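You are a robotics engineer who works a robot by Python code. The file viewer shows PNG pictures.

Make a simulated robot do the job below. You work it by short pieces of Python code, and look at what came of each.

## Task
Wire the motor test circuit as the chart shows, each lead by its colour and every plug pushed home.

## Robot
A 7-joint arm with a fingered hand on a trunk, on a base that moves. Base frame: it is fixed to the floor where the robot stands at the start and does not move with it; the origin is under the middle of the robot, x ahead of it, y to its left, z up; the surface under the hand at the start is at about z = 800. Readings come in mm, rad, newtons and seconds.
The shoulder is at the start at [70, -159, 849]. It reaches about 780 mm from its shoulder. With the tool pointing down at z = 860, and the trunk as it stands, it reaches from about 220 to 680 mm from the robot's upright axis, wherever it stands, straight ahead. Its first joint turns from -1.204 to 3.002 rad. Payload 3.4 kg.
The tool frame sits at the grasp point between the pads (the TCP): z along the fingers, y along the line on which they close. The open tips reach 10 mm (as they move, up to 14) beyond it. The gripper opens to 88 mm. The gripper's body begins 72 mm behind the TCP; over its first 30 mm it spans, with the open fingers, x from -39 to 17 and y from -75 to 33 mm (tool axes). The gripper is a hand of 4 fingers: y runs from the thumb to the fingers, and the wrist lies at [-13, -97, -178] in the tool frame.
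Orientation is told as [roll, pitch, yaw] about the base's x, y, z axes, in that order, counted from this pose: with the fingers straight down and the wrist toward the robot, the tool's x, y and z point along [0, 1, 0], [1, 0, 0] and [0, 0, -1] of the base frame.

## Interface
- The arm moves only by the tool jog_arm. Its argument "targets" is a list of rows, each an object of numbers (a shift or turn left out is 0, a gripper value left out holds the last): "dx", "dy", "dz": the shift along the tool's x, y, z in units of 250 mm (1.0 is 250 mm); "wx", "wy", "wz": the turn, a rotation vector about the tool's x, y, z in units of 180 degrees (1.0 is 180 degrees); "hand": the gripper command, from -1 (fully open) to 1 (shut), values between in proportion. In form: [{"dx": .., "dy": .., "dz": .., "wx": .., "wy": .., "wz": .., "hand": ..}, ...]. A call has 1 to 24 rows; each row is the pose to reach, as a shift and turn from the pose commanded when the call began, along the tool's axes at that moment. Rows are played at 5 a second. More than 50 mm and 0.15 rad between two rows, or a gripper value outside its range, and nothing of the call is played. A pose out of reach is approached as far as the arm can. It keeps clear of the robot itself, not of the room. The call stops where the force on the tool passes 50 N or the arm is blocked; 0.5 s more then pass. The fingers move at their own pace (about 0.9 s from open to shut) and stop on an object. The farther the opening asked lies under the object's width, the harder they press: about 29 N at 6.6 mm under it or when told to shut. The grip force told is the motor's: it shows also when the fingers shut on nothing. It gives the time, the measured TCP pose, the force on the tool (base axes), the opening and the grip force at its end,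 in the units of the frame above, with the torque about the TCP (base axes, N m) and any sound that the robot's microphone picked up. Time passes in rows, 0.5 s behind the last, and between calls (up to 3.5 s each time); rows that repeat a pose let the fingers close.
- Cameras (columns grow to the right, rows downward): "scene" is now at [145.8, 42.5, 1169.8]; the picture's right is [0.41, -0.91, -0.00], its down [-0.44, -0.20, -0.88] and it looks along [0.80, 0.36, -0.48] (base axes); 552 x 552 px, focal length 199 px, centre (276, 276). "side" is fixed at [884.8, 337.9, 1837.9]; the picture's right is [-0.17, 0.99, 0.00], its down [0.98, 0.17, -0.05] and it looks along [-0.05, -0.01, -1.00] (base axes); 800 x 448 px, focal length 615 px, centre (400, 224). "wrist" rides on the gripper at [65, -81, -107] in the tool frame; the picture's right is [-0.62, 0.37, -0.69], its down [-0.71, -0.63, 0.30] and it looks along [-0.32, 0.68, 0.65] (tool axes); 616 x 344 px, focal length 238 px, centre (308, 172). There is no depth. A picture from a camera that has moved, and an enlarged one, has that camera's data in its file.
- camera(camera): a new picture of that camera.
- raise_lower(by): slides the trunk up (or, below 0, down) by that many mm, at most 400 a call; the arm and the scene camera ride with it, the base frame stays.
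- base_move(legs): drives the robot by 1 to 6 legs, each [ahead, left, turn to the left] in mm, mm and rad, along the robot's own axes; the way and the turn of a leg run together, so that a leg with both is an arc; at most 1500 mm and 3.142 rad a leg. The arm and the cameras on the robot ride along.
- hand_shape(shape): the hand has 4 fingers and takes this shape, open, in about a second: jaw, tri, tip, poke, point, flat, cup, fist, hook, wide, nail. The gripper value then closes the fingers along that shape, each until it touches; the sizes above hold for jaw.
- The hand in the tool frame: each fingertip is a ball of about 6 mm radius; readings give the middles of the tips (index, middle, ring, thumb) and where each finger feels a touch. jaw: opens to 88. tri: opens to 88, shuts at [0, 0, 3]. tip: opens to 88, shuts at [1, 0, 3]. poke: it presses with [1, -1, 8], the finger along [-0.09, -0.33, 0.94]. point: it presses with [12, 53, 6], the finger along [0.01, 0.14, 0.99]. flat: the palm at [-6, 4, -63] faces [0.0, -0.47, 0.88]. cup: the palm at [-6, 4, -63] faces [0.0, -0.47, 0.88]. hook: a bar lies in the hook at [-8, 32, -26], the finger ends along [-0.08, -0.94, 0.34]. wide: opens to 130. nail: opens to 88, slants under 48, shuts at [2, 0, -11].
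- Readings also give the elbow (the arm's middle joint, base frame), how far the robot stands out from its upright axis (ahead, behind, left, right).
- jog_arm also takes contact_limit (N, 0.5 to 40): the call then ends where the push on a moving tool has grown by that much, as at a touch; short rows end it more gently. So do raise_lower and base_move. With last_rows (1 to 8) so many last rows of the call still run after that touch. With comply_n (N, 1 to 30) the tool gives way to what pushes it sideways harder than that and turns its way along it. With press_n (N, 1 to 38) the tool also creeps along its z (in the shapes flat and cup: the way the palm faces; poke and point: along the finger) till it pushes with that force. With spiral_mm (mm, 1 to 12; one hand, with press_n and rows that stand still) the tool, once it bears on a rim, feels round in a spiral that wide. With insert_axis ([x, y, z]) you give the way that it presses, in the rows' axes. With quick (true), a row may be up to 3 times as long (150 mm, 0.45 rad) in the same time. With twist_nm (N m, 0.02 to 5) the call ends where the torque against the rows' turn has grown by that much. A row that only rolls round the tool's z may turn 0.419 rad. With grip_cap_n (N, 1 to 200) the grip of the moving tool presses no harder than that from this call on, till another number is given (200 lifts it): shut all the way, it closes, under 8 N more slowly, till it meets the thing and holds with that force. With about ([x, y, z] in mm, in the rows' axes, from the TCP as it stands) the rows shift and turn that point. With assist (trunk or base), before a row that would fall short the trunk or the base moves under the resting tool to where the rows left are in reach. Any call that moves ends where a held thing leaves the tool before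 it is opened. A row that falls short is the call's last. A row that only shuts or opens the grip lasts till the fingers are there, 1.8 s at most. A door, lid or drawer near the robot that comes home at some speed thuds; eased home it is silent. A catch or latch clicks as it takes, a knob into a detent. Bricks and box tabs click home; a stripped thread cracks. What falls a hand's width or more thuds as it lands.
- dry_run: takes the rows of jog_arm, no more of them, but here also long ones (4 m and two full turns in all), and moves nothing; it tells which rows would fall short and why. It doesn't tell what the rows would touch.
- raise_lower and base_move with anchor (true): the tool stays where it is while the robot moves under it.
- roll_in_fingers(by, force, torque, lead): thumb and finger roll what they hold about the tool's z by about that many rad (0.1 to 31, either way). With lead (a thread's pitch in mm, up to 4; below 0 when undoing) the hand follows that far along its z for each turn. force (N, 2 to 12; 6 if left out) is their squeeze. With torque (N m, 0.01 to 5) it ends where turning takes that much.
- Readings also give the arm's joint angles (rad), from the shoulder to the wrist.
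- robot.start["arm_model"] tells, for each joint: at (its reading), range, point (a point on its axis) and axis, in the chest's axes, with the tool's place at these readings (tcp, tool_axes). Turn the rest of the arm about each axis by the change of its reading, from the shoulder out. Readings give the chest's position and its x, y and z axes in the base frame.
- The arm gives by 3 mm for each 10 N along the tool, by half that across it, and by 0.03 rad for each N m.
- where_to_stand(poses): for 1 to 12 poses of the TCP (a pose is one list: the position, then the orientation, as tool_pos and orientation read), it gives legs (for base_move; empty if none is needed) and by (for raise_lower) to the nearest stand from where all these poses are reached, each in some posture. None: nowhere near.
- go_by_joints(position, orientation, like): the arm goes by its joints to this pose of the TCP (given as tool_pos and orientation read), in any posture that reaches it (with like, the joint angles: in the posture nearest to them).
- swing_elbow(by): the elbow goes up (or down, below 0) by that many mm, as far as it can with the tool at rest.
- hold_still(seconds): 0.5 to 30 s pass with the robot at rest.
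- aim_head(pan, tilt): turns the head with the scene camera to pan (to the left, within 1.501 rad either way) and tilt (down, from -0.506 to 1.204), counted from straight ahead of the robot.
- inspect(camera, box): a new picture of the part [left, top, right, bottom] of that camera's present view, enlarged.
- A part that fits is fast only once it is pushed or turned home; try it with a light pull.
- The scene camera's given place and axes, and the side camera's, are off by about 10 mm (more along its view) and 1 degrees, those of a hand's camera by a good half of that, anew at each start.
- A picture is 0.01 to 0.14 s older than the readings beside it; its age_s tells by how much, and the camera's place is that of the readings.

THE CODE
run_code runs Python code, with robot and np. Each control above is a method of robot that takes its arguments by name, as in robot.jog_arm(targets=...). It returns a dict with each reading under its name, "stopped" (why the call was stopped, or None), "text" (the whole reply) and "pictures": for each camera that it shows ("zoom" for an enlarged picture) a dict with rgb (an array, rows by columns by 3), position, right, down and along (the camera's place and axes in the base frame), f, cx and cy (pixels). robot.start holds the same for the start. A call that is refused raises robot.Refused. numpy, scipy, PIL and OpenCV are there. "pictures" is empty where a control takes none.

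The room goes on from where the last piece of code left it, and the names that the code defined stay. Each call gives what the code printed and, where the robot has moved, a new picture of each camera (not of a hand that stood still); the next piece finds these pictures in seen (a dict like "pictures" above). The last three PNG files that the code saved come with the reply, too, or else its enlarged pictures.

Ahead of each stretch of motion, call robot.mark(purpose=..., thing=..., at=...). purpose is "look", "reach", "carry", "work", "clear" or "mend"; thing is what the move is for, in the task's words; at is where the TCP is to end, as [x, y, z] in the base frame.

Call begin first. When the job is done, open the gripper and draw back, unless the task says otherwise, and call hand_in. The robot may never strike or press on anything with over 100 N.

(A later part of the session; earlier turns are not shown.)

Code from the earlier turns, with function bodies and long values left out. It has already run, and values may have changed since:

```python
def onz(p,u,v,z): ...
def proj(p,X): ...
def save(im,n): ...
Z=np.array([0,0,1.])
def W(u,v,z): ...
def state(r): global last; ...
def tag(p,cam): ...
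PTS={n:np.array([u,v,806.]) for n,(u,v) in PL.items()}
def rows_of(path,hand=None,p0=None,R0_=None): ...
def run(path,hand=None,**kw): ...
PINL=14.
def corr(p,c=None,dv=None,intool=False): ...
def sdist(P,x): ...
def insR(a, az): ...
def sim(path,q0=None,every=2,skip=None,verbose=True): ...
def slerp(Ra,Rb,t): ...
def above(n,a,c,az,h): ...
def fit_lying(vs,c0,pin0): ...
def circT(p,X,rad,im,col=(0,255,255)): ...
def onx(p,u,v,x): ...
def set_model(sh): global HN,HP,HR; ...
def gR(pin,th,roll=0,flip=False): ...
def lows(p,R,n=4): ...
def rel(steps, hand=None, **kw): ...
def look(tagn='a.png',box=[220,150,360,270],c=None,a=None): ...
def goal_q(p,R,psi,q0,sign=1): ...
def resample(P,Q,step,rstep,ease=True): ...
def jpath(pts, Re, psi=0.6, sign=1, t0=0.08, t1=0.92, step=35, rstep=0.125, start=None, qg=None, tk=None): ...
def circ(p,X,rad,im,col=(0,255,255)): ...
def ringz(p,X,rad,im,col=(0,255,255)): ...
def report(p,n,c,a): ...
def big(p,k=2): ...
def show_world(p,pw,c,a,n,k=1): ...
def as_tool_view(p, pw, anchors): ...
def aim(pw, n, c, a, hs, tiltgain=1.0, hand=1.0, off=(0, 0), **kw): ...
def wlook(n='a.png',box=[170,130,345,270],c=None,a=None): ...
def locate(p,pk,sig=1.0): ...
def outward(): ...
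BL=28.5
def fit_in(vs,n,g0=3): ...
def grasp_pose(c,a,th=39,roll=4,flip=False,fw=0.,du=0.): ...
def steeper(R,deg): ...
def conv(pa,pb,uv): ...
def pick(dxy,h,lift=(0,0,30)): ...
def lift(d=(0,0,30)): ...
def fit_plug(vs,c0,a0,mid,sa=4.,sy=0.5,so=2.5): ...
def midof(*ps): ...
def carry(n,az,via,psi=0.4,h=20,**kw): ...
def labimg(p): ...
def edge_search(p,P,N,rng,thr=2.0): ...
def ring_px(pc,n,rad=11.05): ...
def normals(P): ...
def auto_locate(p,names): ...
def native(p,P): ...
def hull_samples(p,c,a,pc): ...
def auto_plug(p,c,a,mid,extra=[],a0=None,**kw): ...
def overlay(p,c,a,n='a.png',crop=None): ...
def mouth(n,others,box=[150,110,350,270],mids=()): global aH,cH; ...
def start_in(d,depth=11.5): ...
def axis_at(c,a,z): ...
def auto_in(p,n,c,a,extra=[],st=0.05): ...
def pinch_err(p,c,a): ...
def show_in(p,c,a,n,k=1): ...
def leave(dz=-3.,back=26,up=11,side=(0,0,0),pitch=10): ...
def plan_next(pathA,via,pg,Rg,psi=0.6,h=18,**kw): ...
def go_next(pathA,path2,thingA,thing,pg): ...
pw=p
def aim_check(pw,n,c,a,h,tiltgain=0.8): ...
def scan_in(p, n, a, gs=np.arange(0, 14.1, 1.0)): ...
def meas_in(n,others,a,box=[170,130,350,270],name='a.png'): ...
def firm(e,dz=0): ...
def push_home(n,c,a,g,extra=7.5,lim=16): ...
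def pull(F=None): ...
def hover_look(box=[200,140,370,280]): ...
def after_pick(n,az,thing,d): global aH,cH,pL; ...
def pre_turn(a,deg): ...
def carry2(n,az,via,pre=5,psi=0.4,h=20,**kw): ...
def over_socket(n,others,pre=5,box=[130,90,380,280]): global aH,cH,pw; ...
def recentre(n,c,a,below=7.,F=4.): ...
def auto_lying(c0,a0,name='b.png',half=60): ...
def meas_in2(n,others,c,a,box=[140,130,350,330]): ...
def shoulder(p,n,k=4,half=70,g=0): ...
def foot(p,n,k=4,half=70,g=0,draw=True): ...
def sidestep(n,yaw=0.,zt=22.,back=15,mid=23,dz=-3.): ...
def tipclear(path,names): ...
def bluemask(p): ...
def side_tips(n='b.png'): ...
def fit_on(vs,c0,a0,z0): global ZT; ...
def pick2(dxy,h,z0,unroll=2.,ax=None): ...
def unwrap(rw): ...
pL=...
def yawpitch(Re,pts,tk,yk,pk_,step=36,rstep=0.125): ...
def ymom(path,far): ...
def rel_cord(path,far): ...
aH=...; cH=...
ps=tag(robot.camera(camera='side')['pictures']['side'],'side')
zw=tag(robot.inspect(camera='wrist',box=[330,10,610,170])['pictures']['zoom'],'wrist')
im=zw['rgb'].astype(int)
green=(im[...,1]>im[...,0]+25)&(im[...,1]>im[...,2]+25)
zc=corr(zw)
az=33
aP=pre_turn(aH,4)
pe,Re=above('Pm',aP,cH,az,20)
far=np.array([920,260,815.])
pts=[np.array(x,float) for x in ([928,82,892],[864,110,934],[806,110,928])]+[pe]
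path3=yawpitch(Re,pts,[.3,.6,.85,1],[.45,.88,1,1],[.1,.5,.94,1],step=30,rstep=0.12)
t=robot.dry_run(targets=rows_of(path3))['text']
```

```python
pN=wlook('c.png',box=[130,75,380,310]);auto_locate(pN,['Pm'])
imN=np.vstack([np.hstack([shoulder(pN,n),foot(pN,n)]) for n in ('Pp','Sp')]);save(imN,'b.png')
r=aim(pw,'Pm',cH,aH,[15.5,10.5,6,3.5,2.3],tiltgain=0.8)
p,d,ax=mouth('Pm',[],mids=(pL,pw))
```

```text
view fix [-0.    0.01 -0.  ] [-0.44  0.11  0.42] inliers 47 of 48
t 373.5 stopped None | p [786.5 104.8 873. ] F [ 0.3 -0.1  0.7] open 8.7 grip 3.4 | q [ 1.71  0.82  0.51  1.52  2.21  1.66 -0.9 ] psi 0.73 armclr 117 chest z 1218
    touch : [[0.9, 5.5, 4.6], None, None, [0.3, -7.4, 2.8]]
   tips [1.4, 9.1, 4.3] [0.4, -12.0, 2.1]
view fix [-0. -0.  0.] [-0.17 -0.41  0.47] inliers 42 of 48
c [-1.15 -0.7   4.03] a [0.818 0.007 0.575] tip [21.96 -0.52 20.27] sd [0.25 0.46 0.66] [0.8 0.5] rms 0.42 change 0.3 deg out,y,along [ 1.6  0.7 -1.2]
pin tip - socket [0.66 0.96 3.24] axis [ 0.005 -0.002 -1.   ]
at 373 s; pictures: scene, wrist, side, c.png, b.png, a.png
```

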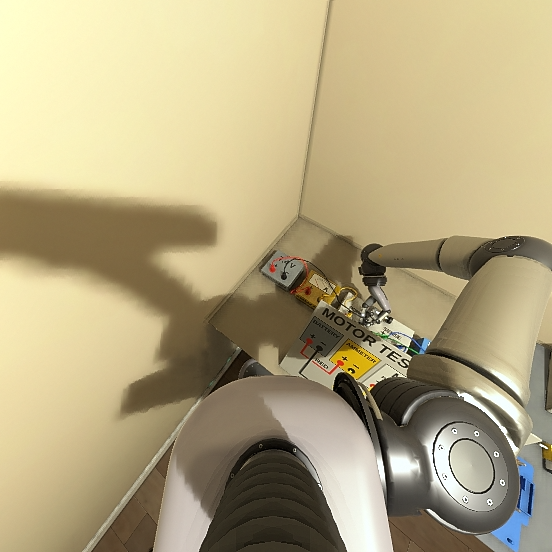

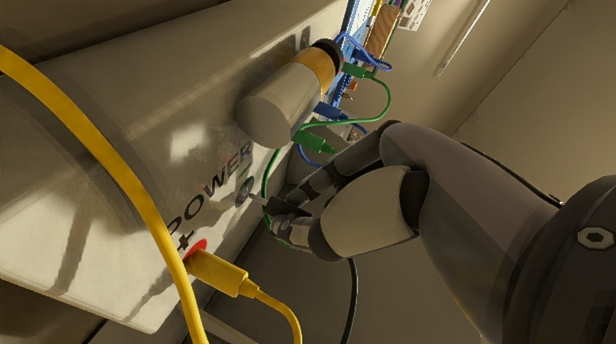

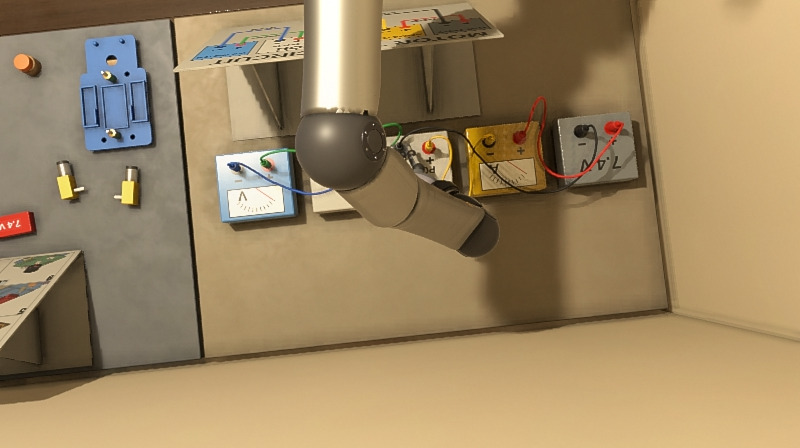

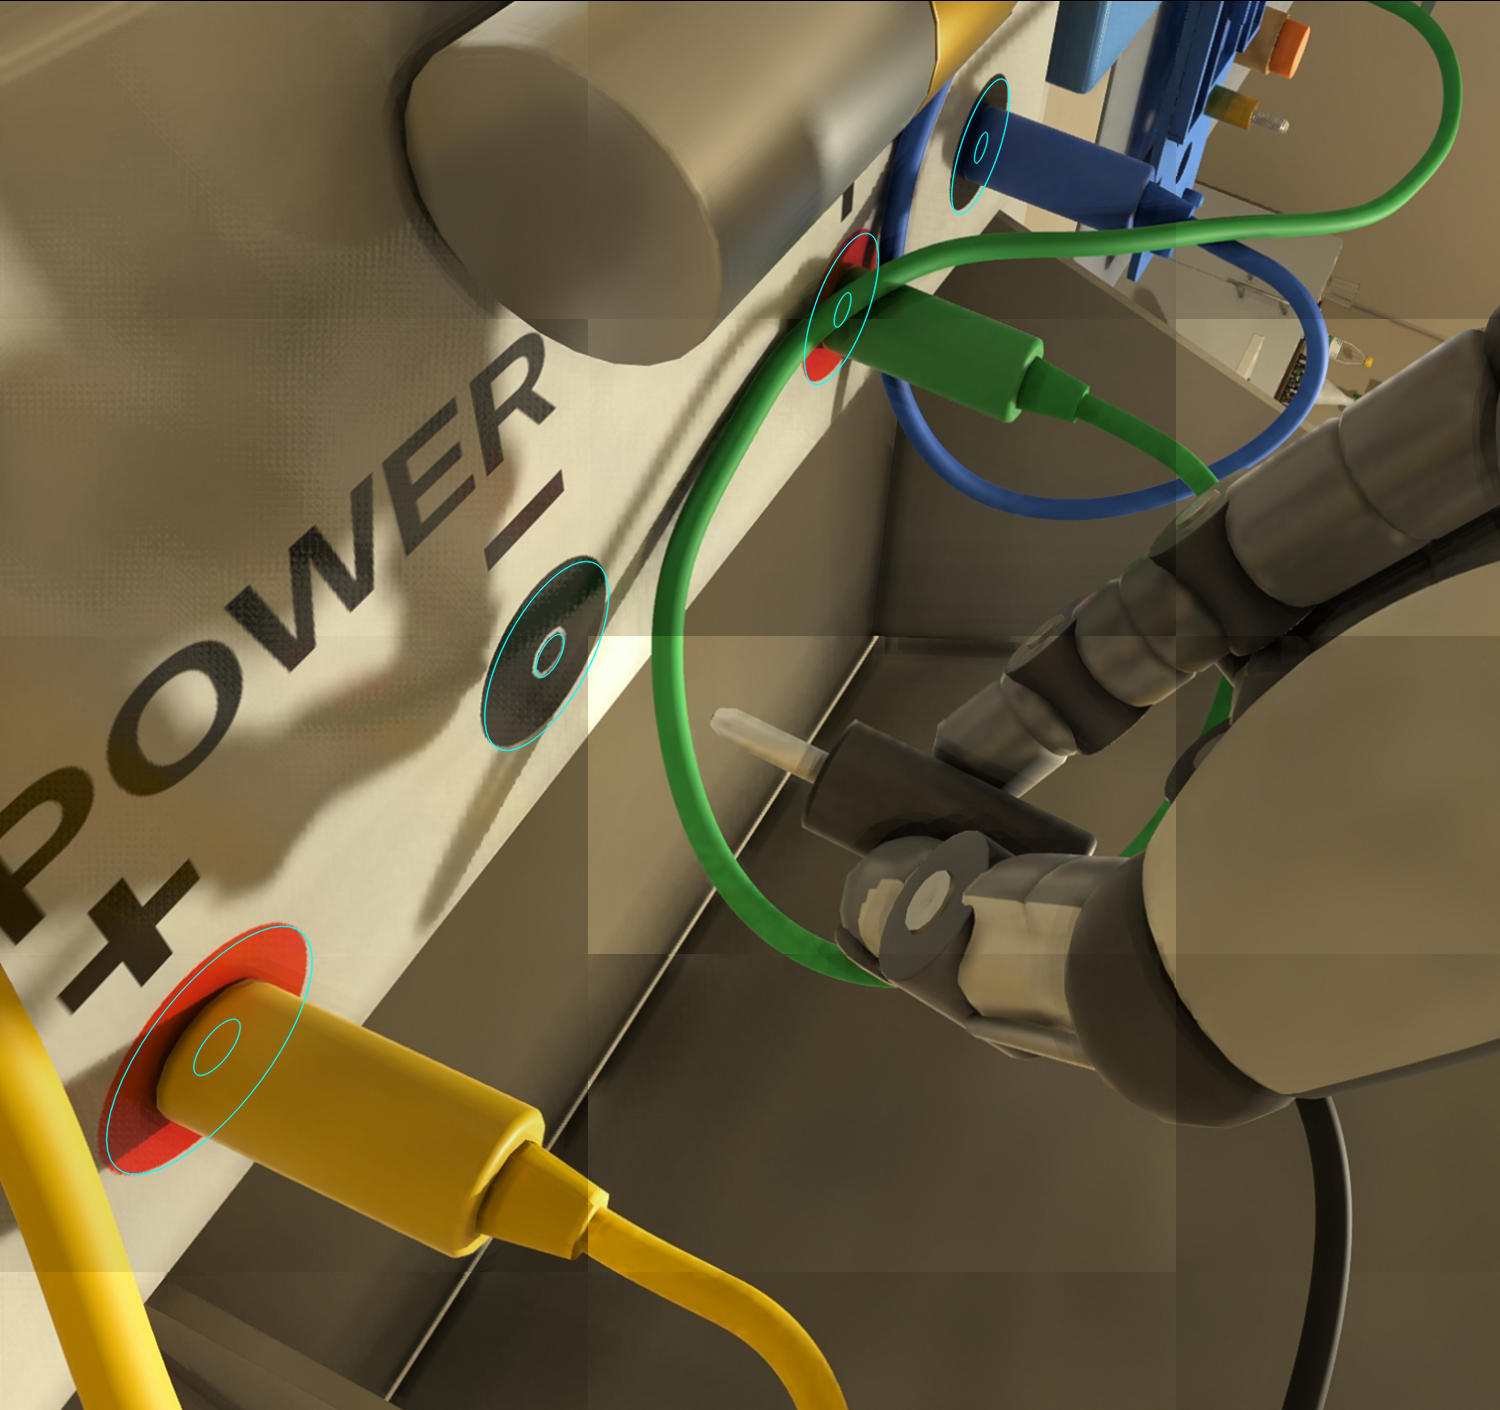

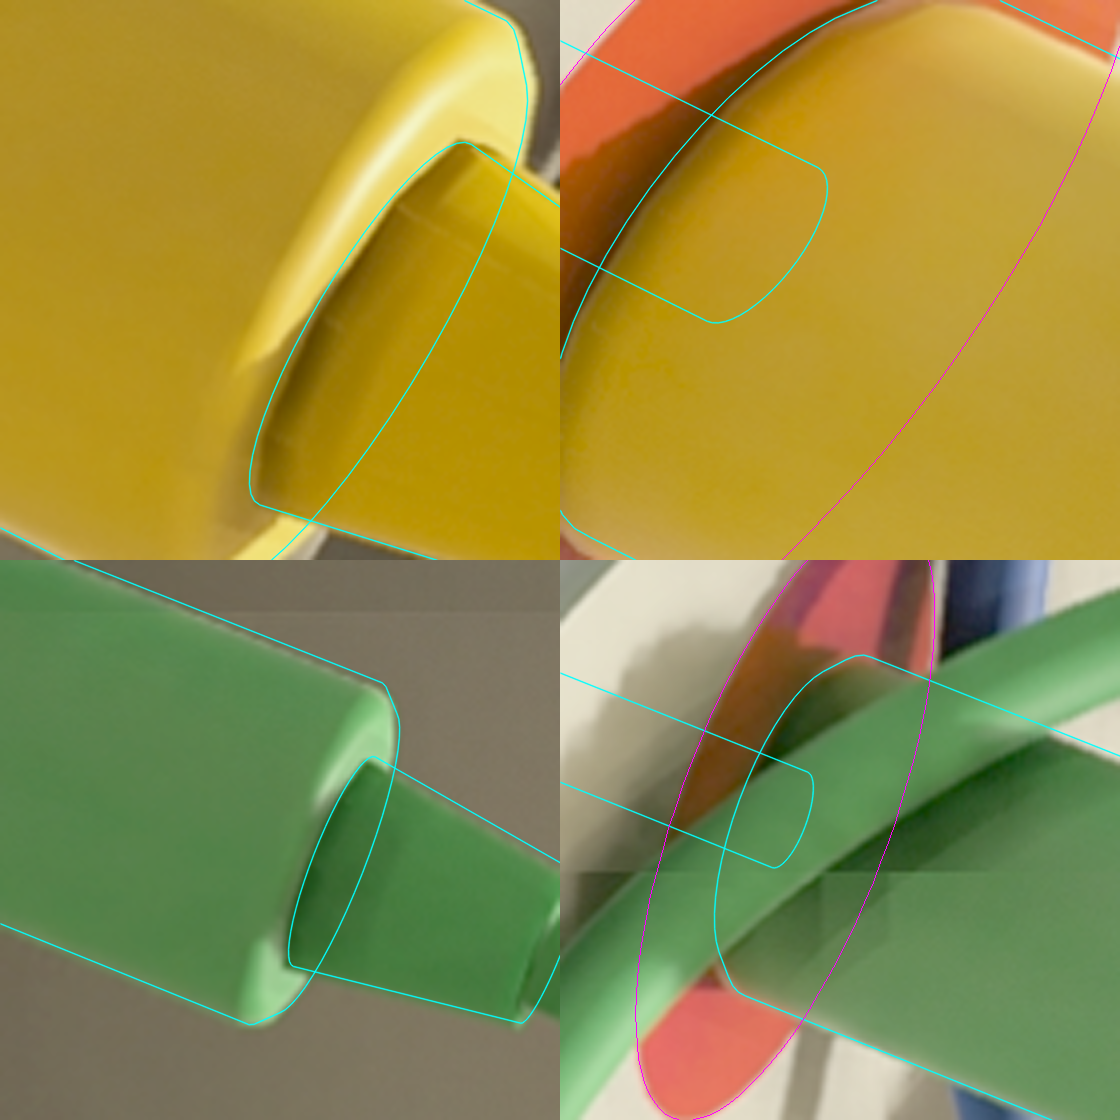

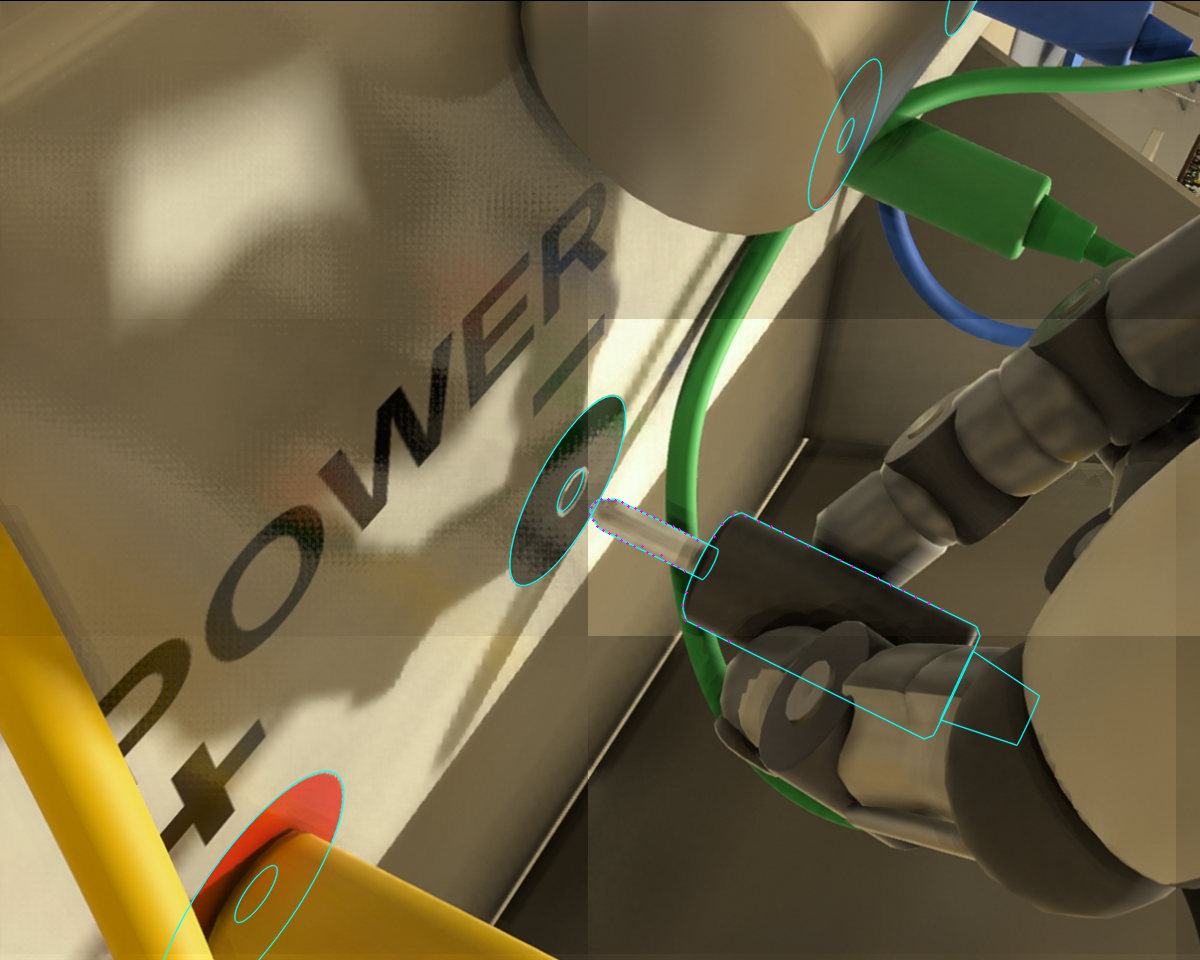

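```python
robot.mark(purpose='work',thing='black lead plug into motor power minus',at=list(W(*(state(last)[0]-Z*17.2))))
r=start_in(d,11.5)
p=wlook(box=[140,130,350,330]);auto_locate(p,['Pm']);cI,aI,g=auto_in(p,'Pm',PTS['Pm']+Z*(7+BL/2),-Z);e=pinch_err(p,cI,aI);show_in(p,cI,aI,'a.png')
```

```text
t 376.1 stopped stopped in row 11: the force on the tool changed by as much as was asked; the commanded pose now lies on the row's line, as far along as the tool got | p [785.1 103.4 860.5] F [-0.7  0.3  2.6] open 7.7 grip 4.6 | q [ 1.66  0.8   0.52  1.49  2.21  1.64 -0.91] psi 0.71 armclr 113 chest z 1218
    mean force : [1.25, 0.17, 5.83]
    touch : [[0.2, 4.8, 4.2], None, None, [0.0, -6.8, 2.4]]
    stopped in row 11 : the force on the tool changed by as much as was asked; the commanded pose now lies on the row's line, as far along as the tool got
   tips [1.4, 9.1, 4.3] [-0.3, -10.7, 1.8] [[781.8, 94.5, 856.8], [784.1, 114.2, 859.8]]
view fix [ 0. -0.  0.] [-0.31 -0.02  0.58] inliers 37 of 48
Pm gap 6.05 axis [ 0.066 -0.018 -0.998] rms 0.70
pinch [783.1 104.1 859.2] plug axis - pinch [-2.4  -0.26  0.  ] outward 2.37 y 0.40 below shoulder 15.9
at 376 s; pictures: scene, wrist, side, a.png
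```

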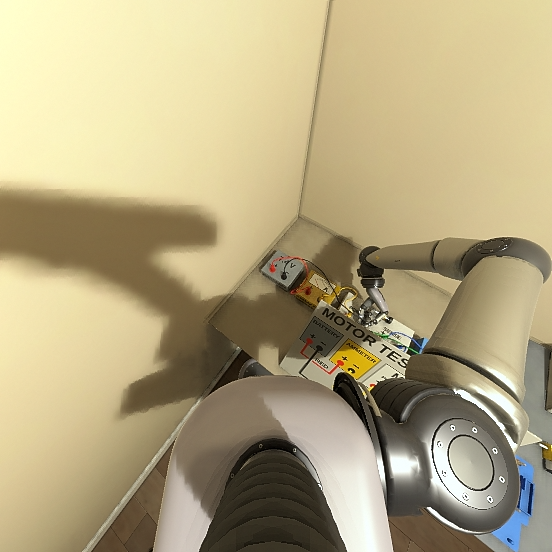

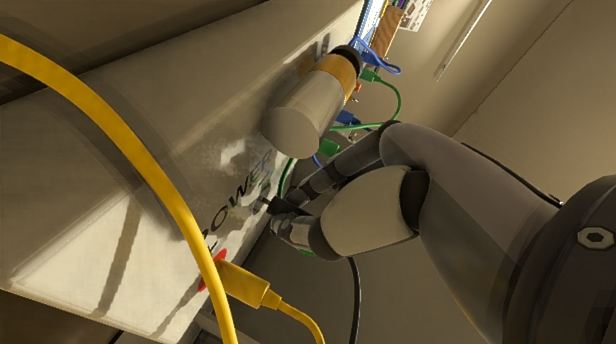

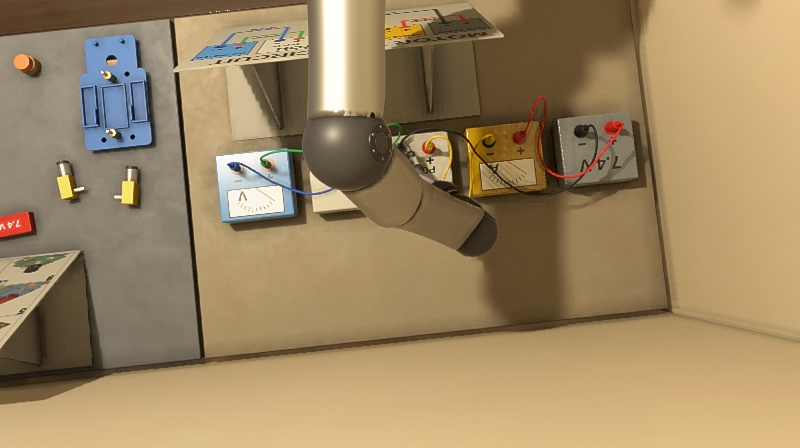

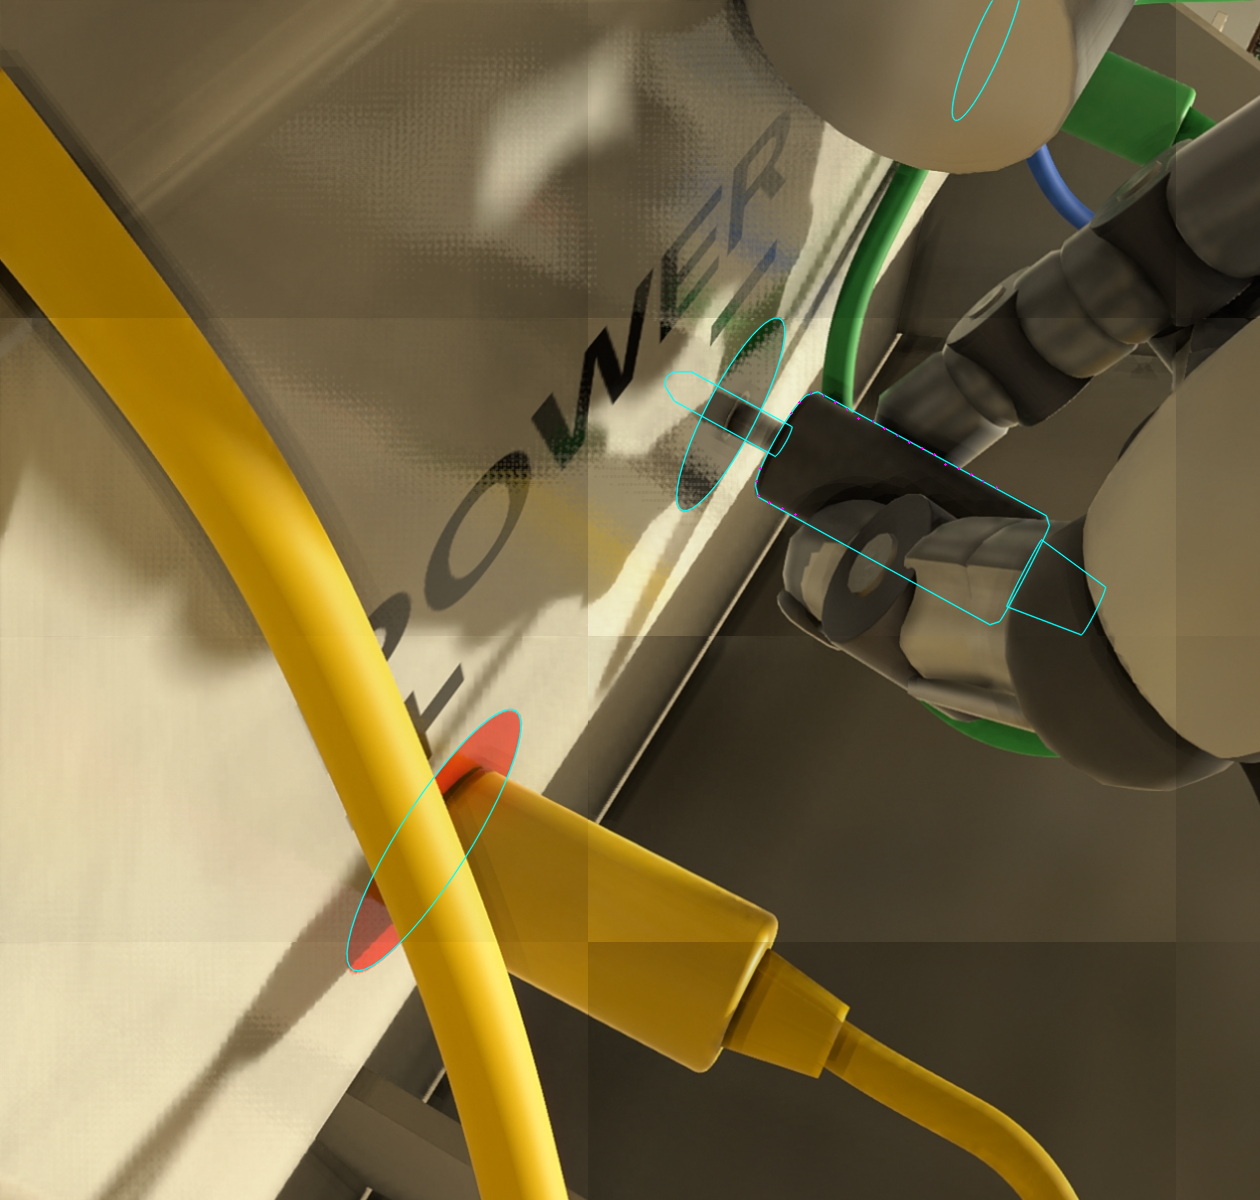

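```python
save(np.hstack([shoulder(p,'Pp',k=3,half=100),foot(p,'Pp',k=3,half=100)]),'b.png')
r=recentre('Pm',cI,aI,F=1.)
p,cI,aI,g,e=meas_in2('Pm',['Pm'],cI,aI)
```

```text
shift [-1.6 -0.4  9.3]
t 377.8 stopped None | p [782.6 102.8 869.4] F [ 0.  -0.3  0.2] open 13.5 grip 0.2 | q [ 1.7   0.82  0.51  1.53  2.21  1.65 -0.9 ] psi 0.72 armclr 116 chest z 1218
   tips [-0.6, 12.8, 3.9] [-0.2, -13.5, 2.0] [[778.4, 90.3, 867.5], [781.7, 116.4, 868.5]]
view fix [-0. -0.  0.] [-0.01 -0.34  0.99] inliers 42 of 48
Pm gap 5.85 axis [ 0.074  0.015 -0.997] rms 0.70
pinch [781.2 103.1 868.3] plug axis - pinch [-1.36 -0.04  0.  ] outward 1.36 y 0.12 below shoulder 6.6
at 378 s; pictures: scene, wrist, side, b.png, a.png
```

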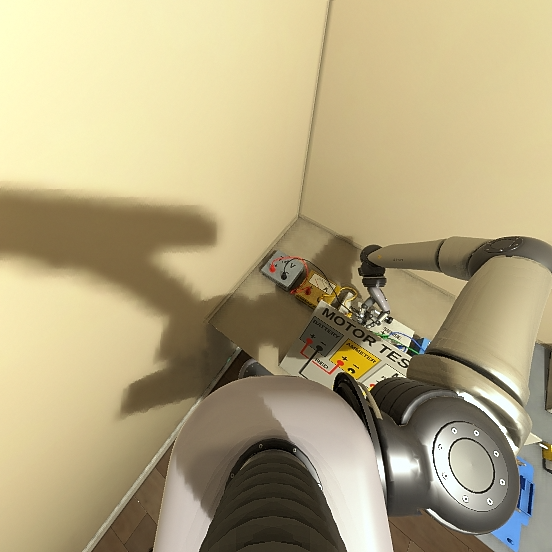

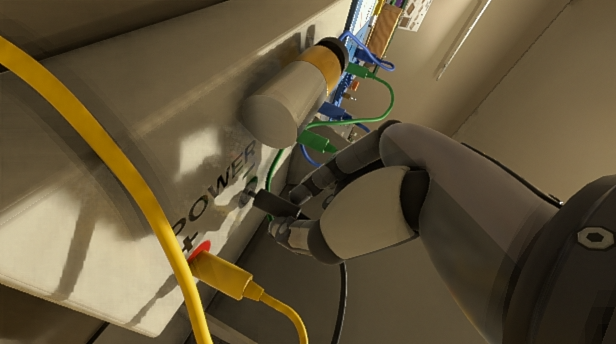

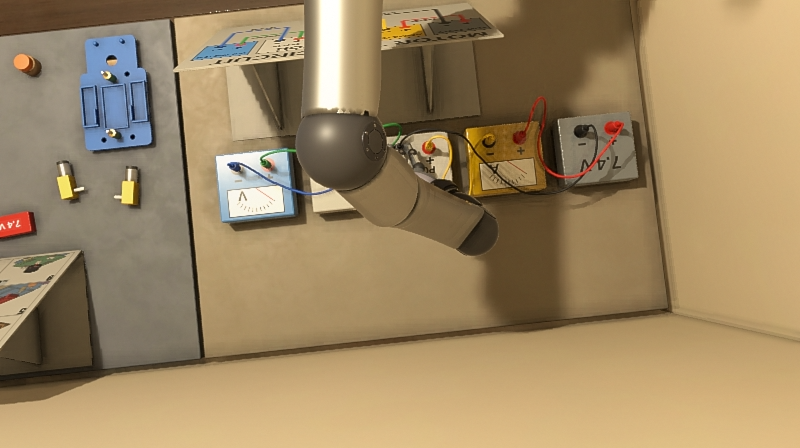

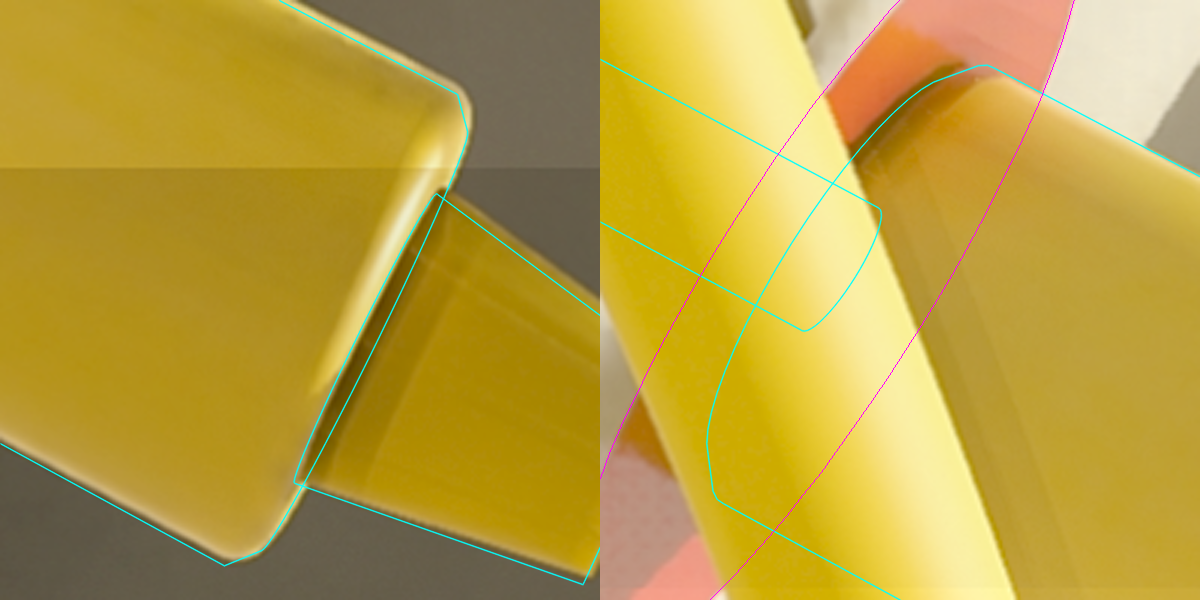

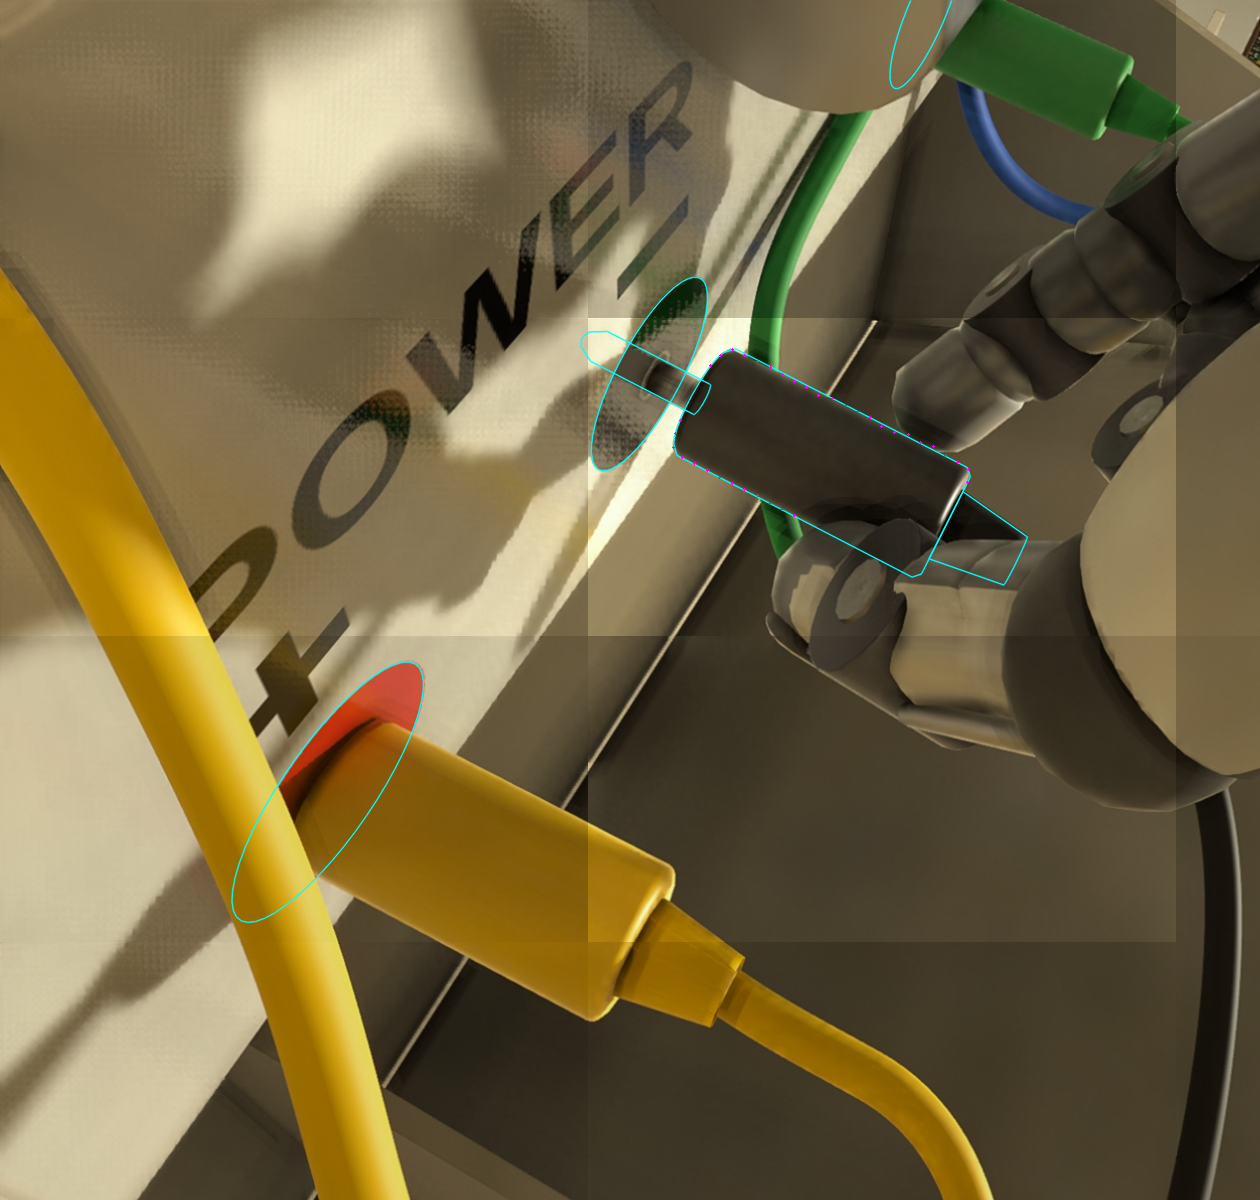

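```python
r=firm((-0.7,0.5),0)
p,cI,aI,g,e=meas_in2('Pm',['Pm'],cI,aI)
```

```text
t 379.6 stopped None | p [783.1 103.2 870.9] F [0.6 0.7 0.3] open 5.8 grip 12.7 | q [ 1.7   0.82  0.51  1.53  2.21  1.65 -0.89] psi 0.73 armclr 116 chest z 1218
    mean force : [0.01, -1.96, 2.58]
    touch : [[2.8, 4.9, 3.0], None, None, [1.3, -7.1, 2.5]]
   tips [2.0, 7.8, 4.0] [-0.1, -11.0, 1.8] [[780.6, 95.6, 866.9], [782.3, 114.3, 870.0]]
view fix [ 0. -0. -0.] [-0.71  0.58 -0.14] inliers 43 of 48
Pm gap 5.32 axis [ 0.011  0.014 -1.   ] rms 0.64
pinch [780.8 103.9 868.5] plug axis - pinch [ 0.73 -0.81  0.  ] outward -0.78 y 0.76 below shoulder 6.0
at 380 s; pictures: scene, wrist, side, a.png
```

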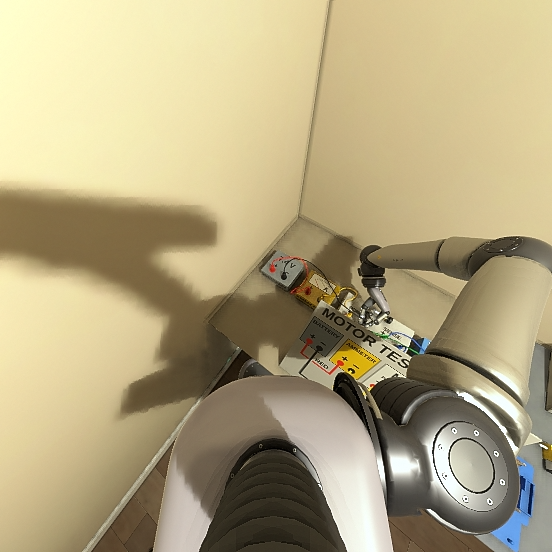

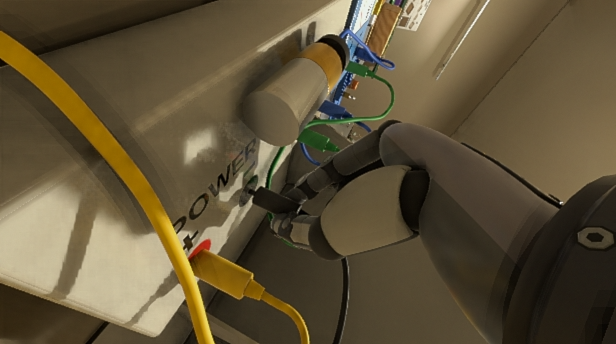

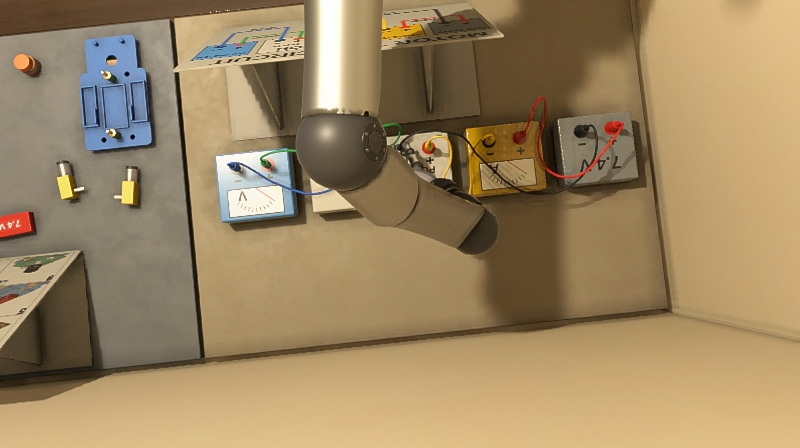

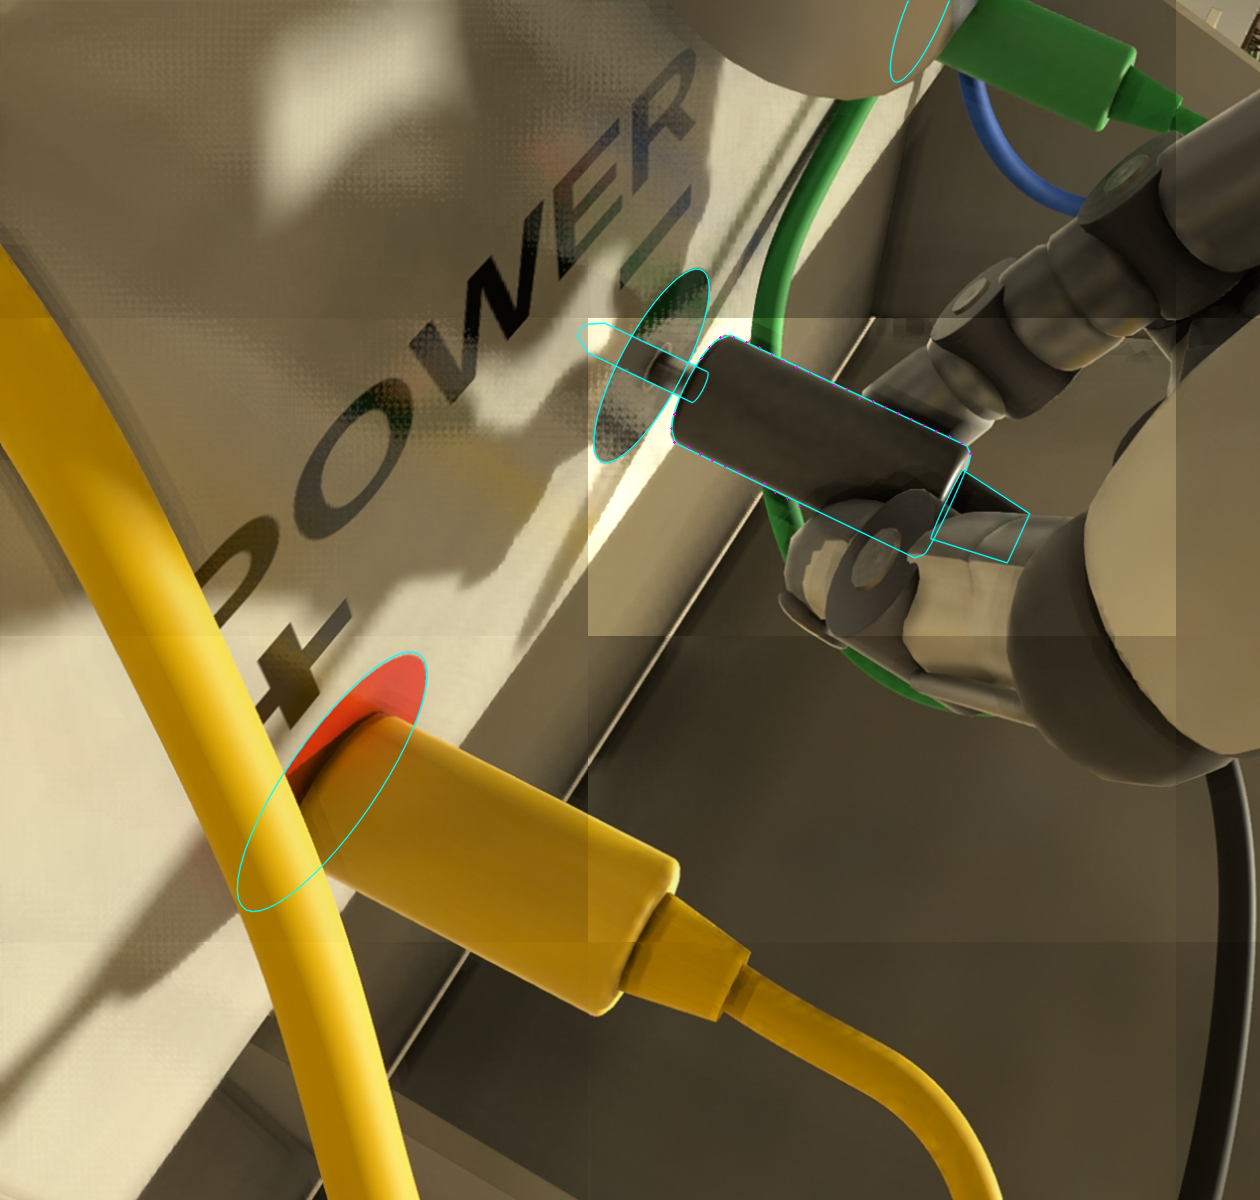

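```python
D=g+7.3;zs=np.r_[np.arange(1,D,1.6),D,D,D];s=(0.2,-0.3)
r=rel([(s[0]*min(1,(i+1)/3),s[1]*min(1,(i+1)/3),-z) for i,z in enumerate(zs)],hand=1,contact_limit=16)
p,cI,aI,g,e=meas_in2('Pm',['Pm'],PTS['Pm']+Z*BL/2,-Z)
save(np.hstack([shoulder(p,'Pm'),foot(p,'Pm')]),'b.png')
```

```text
t 382.0 stopped None | p [782.3 102.9 863. ] F [ 0.  -0.3 13.9] open 6.5 grip 12.1 | q [ 1.66  0.8   0.52  1.49  2.21  1.64 -0.91] psi 0.71 armclr 114 chest z 1219
    mean force : [-0.64, -1.21, 13.48]
    touch : [[1.9, 5.8, 3.1], None, None, [0.1, -6.5, 1.1]]
    heard : snap
   tips [2.1, 9.2, 4.3] [-1.2, -9.4, 2.2] [[779.5, 93.9, 858.8], [780.4, 112.4, 862.7]]
view fix [ 0. -0.  0.] [ 0.15 -0.14 -1.07] inliers 36 of 48
Pm gap -1.74 axis [ 0.012  0.017 -1.   ] rms 0.57
pinch [780.5 103.9 860. ] plug axis - pinch [ 1.17 -0.8   0.  ] outward -1.21 y 0.73 below shoulder 7.4
at 382 s; pictures: scene, wrist, side, a.png, b.png
```

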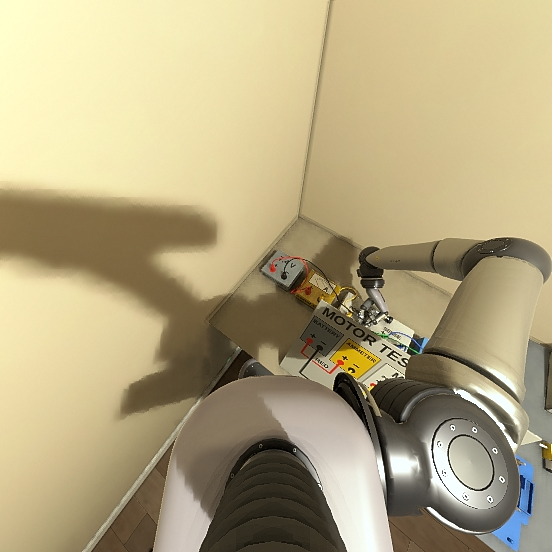

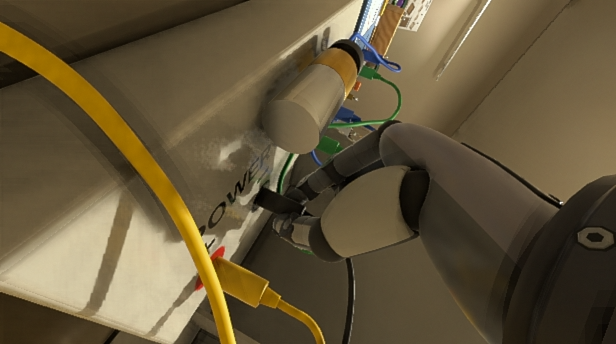

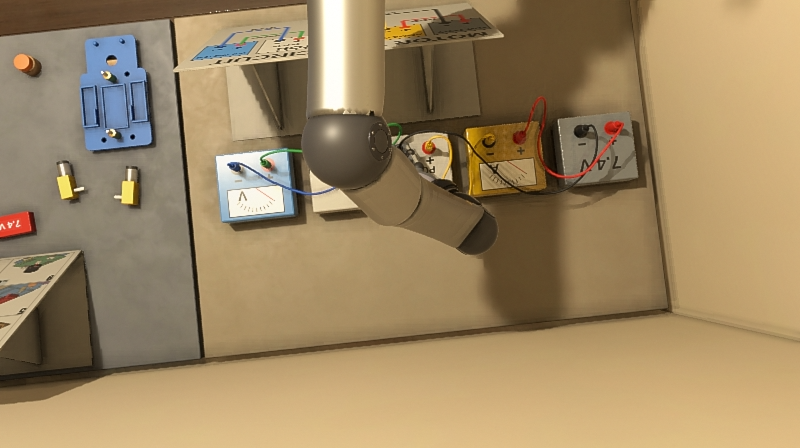

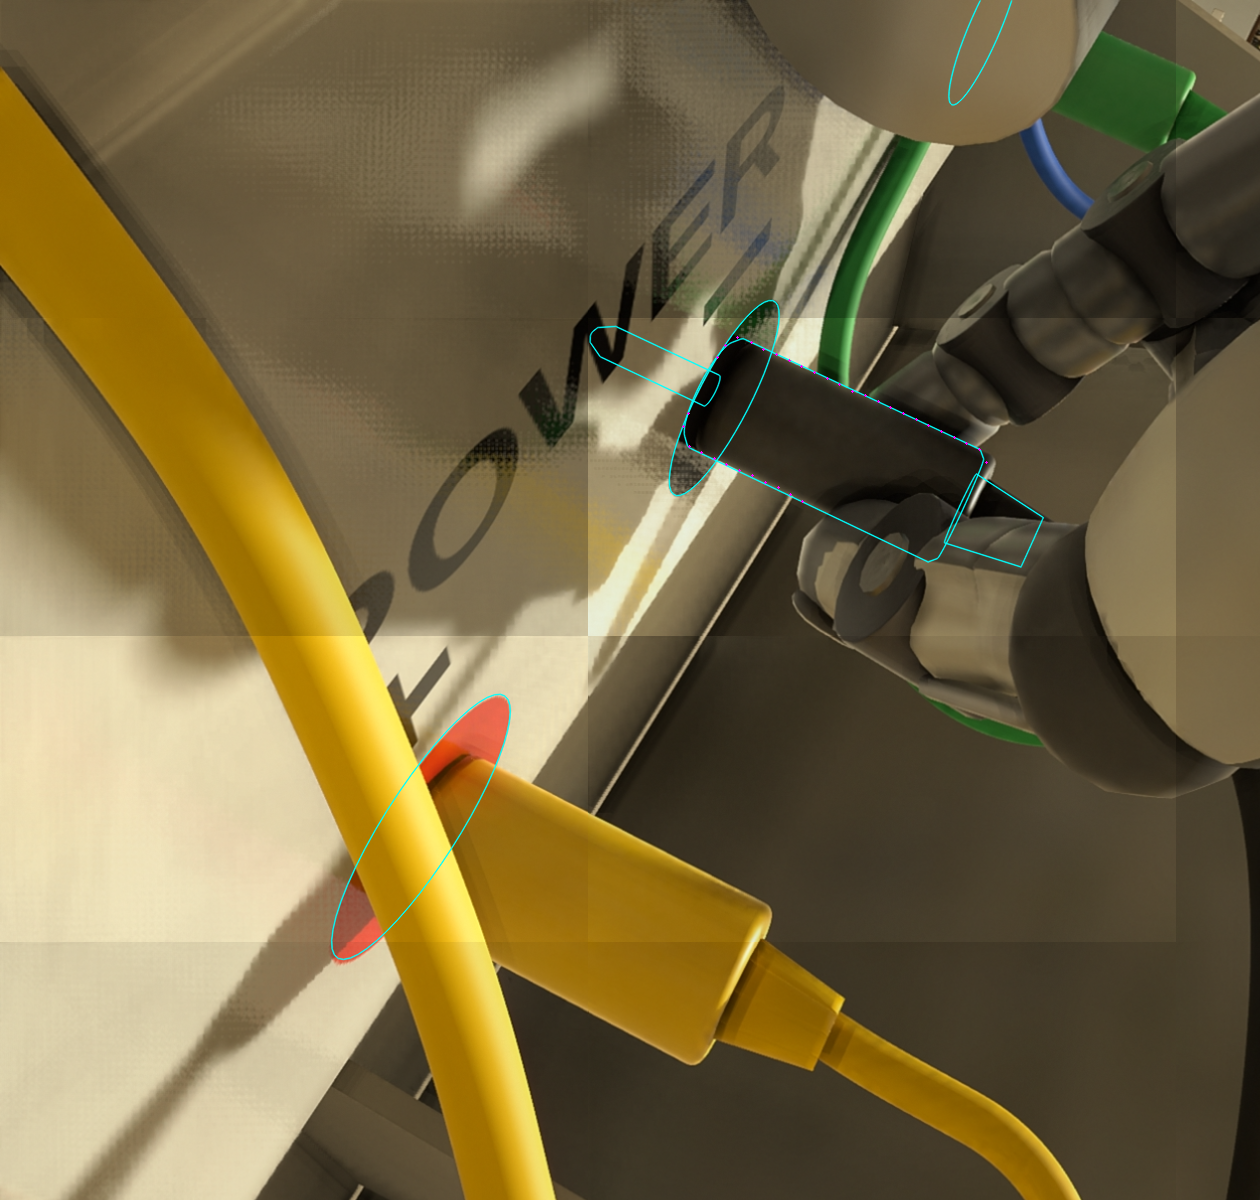

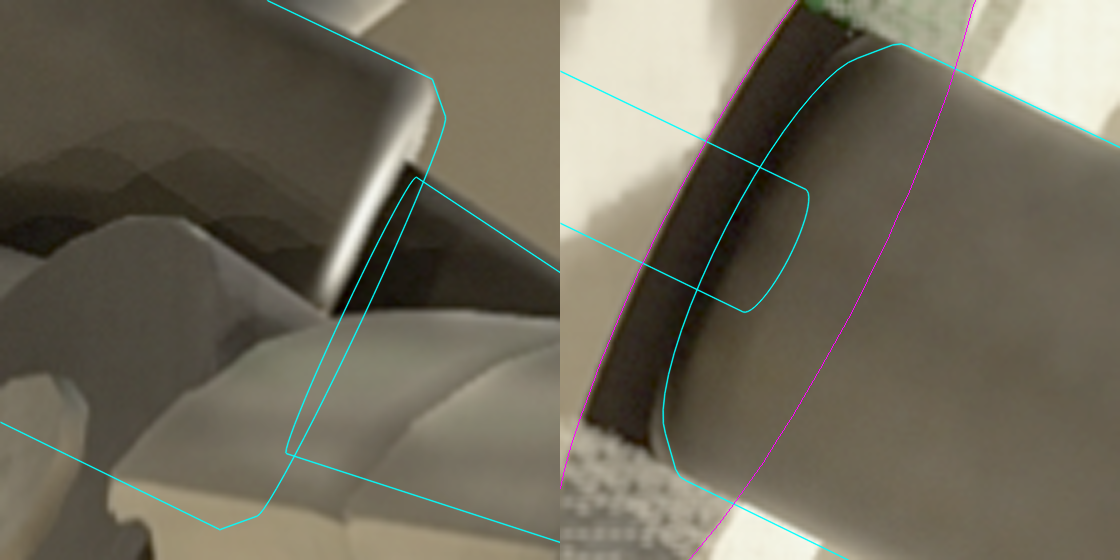

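```python
r=rel([(0,0,z) for z in (3,6,8.8,10.3,10.3,10.3)],hand=1)
p=wlook(box=[140,130,350,330]);auto_locate(p,['Pm'])
save(np.vstack([np.hstack([shoulder(p,'Pm'),foot(p,'Pm')]),np.hstack([shoulder(p,'Pp'),foot(p,'Pp')])]),'a.png')
```

```text
t 383.4 stopped None | p [781.7 104.2 867. ] F [-1.3  1.   0.1] open 5.9 grip 11.9 | q [ 1.69  0.82  0.52  1.52  2.21  1.64 -0.9 ] psi 0.72 armclr 114 chest z 1217
    mean force : [-1.9, 0.37, -0.11]
    touch : [[2.2, 5.2, 2.9], None, None, [3.8, -7.0, 1.4]]
   tips [1.5, 8.0, 4.3] [3.9, -10.7, 2.4] [[778.6, 96.4, 863.3], [782.6, 114.9, 862.5]]
view fix [0. 0. 0.] [-0.16 -0.2   0.03] inliers 37 of 48
at 383 s; pictures: scene, wrist, side, a.png
```

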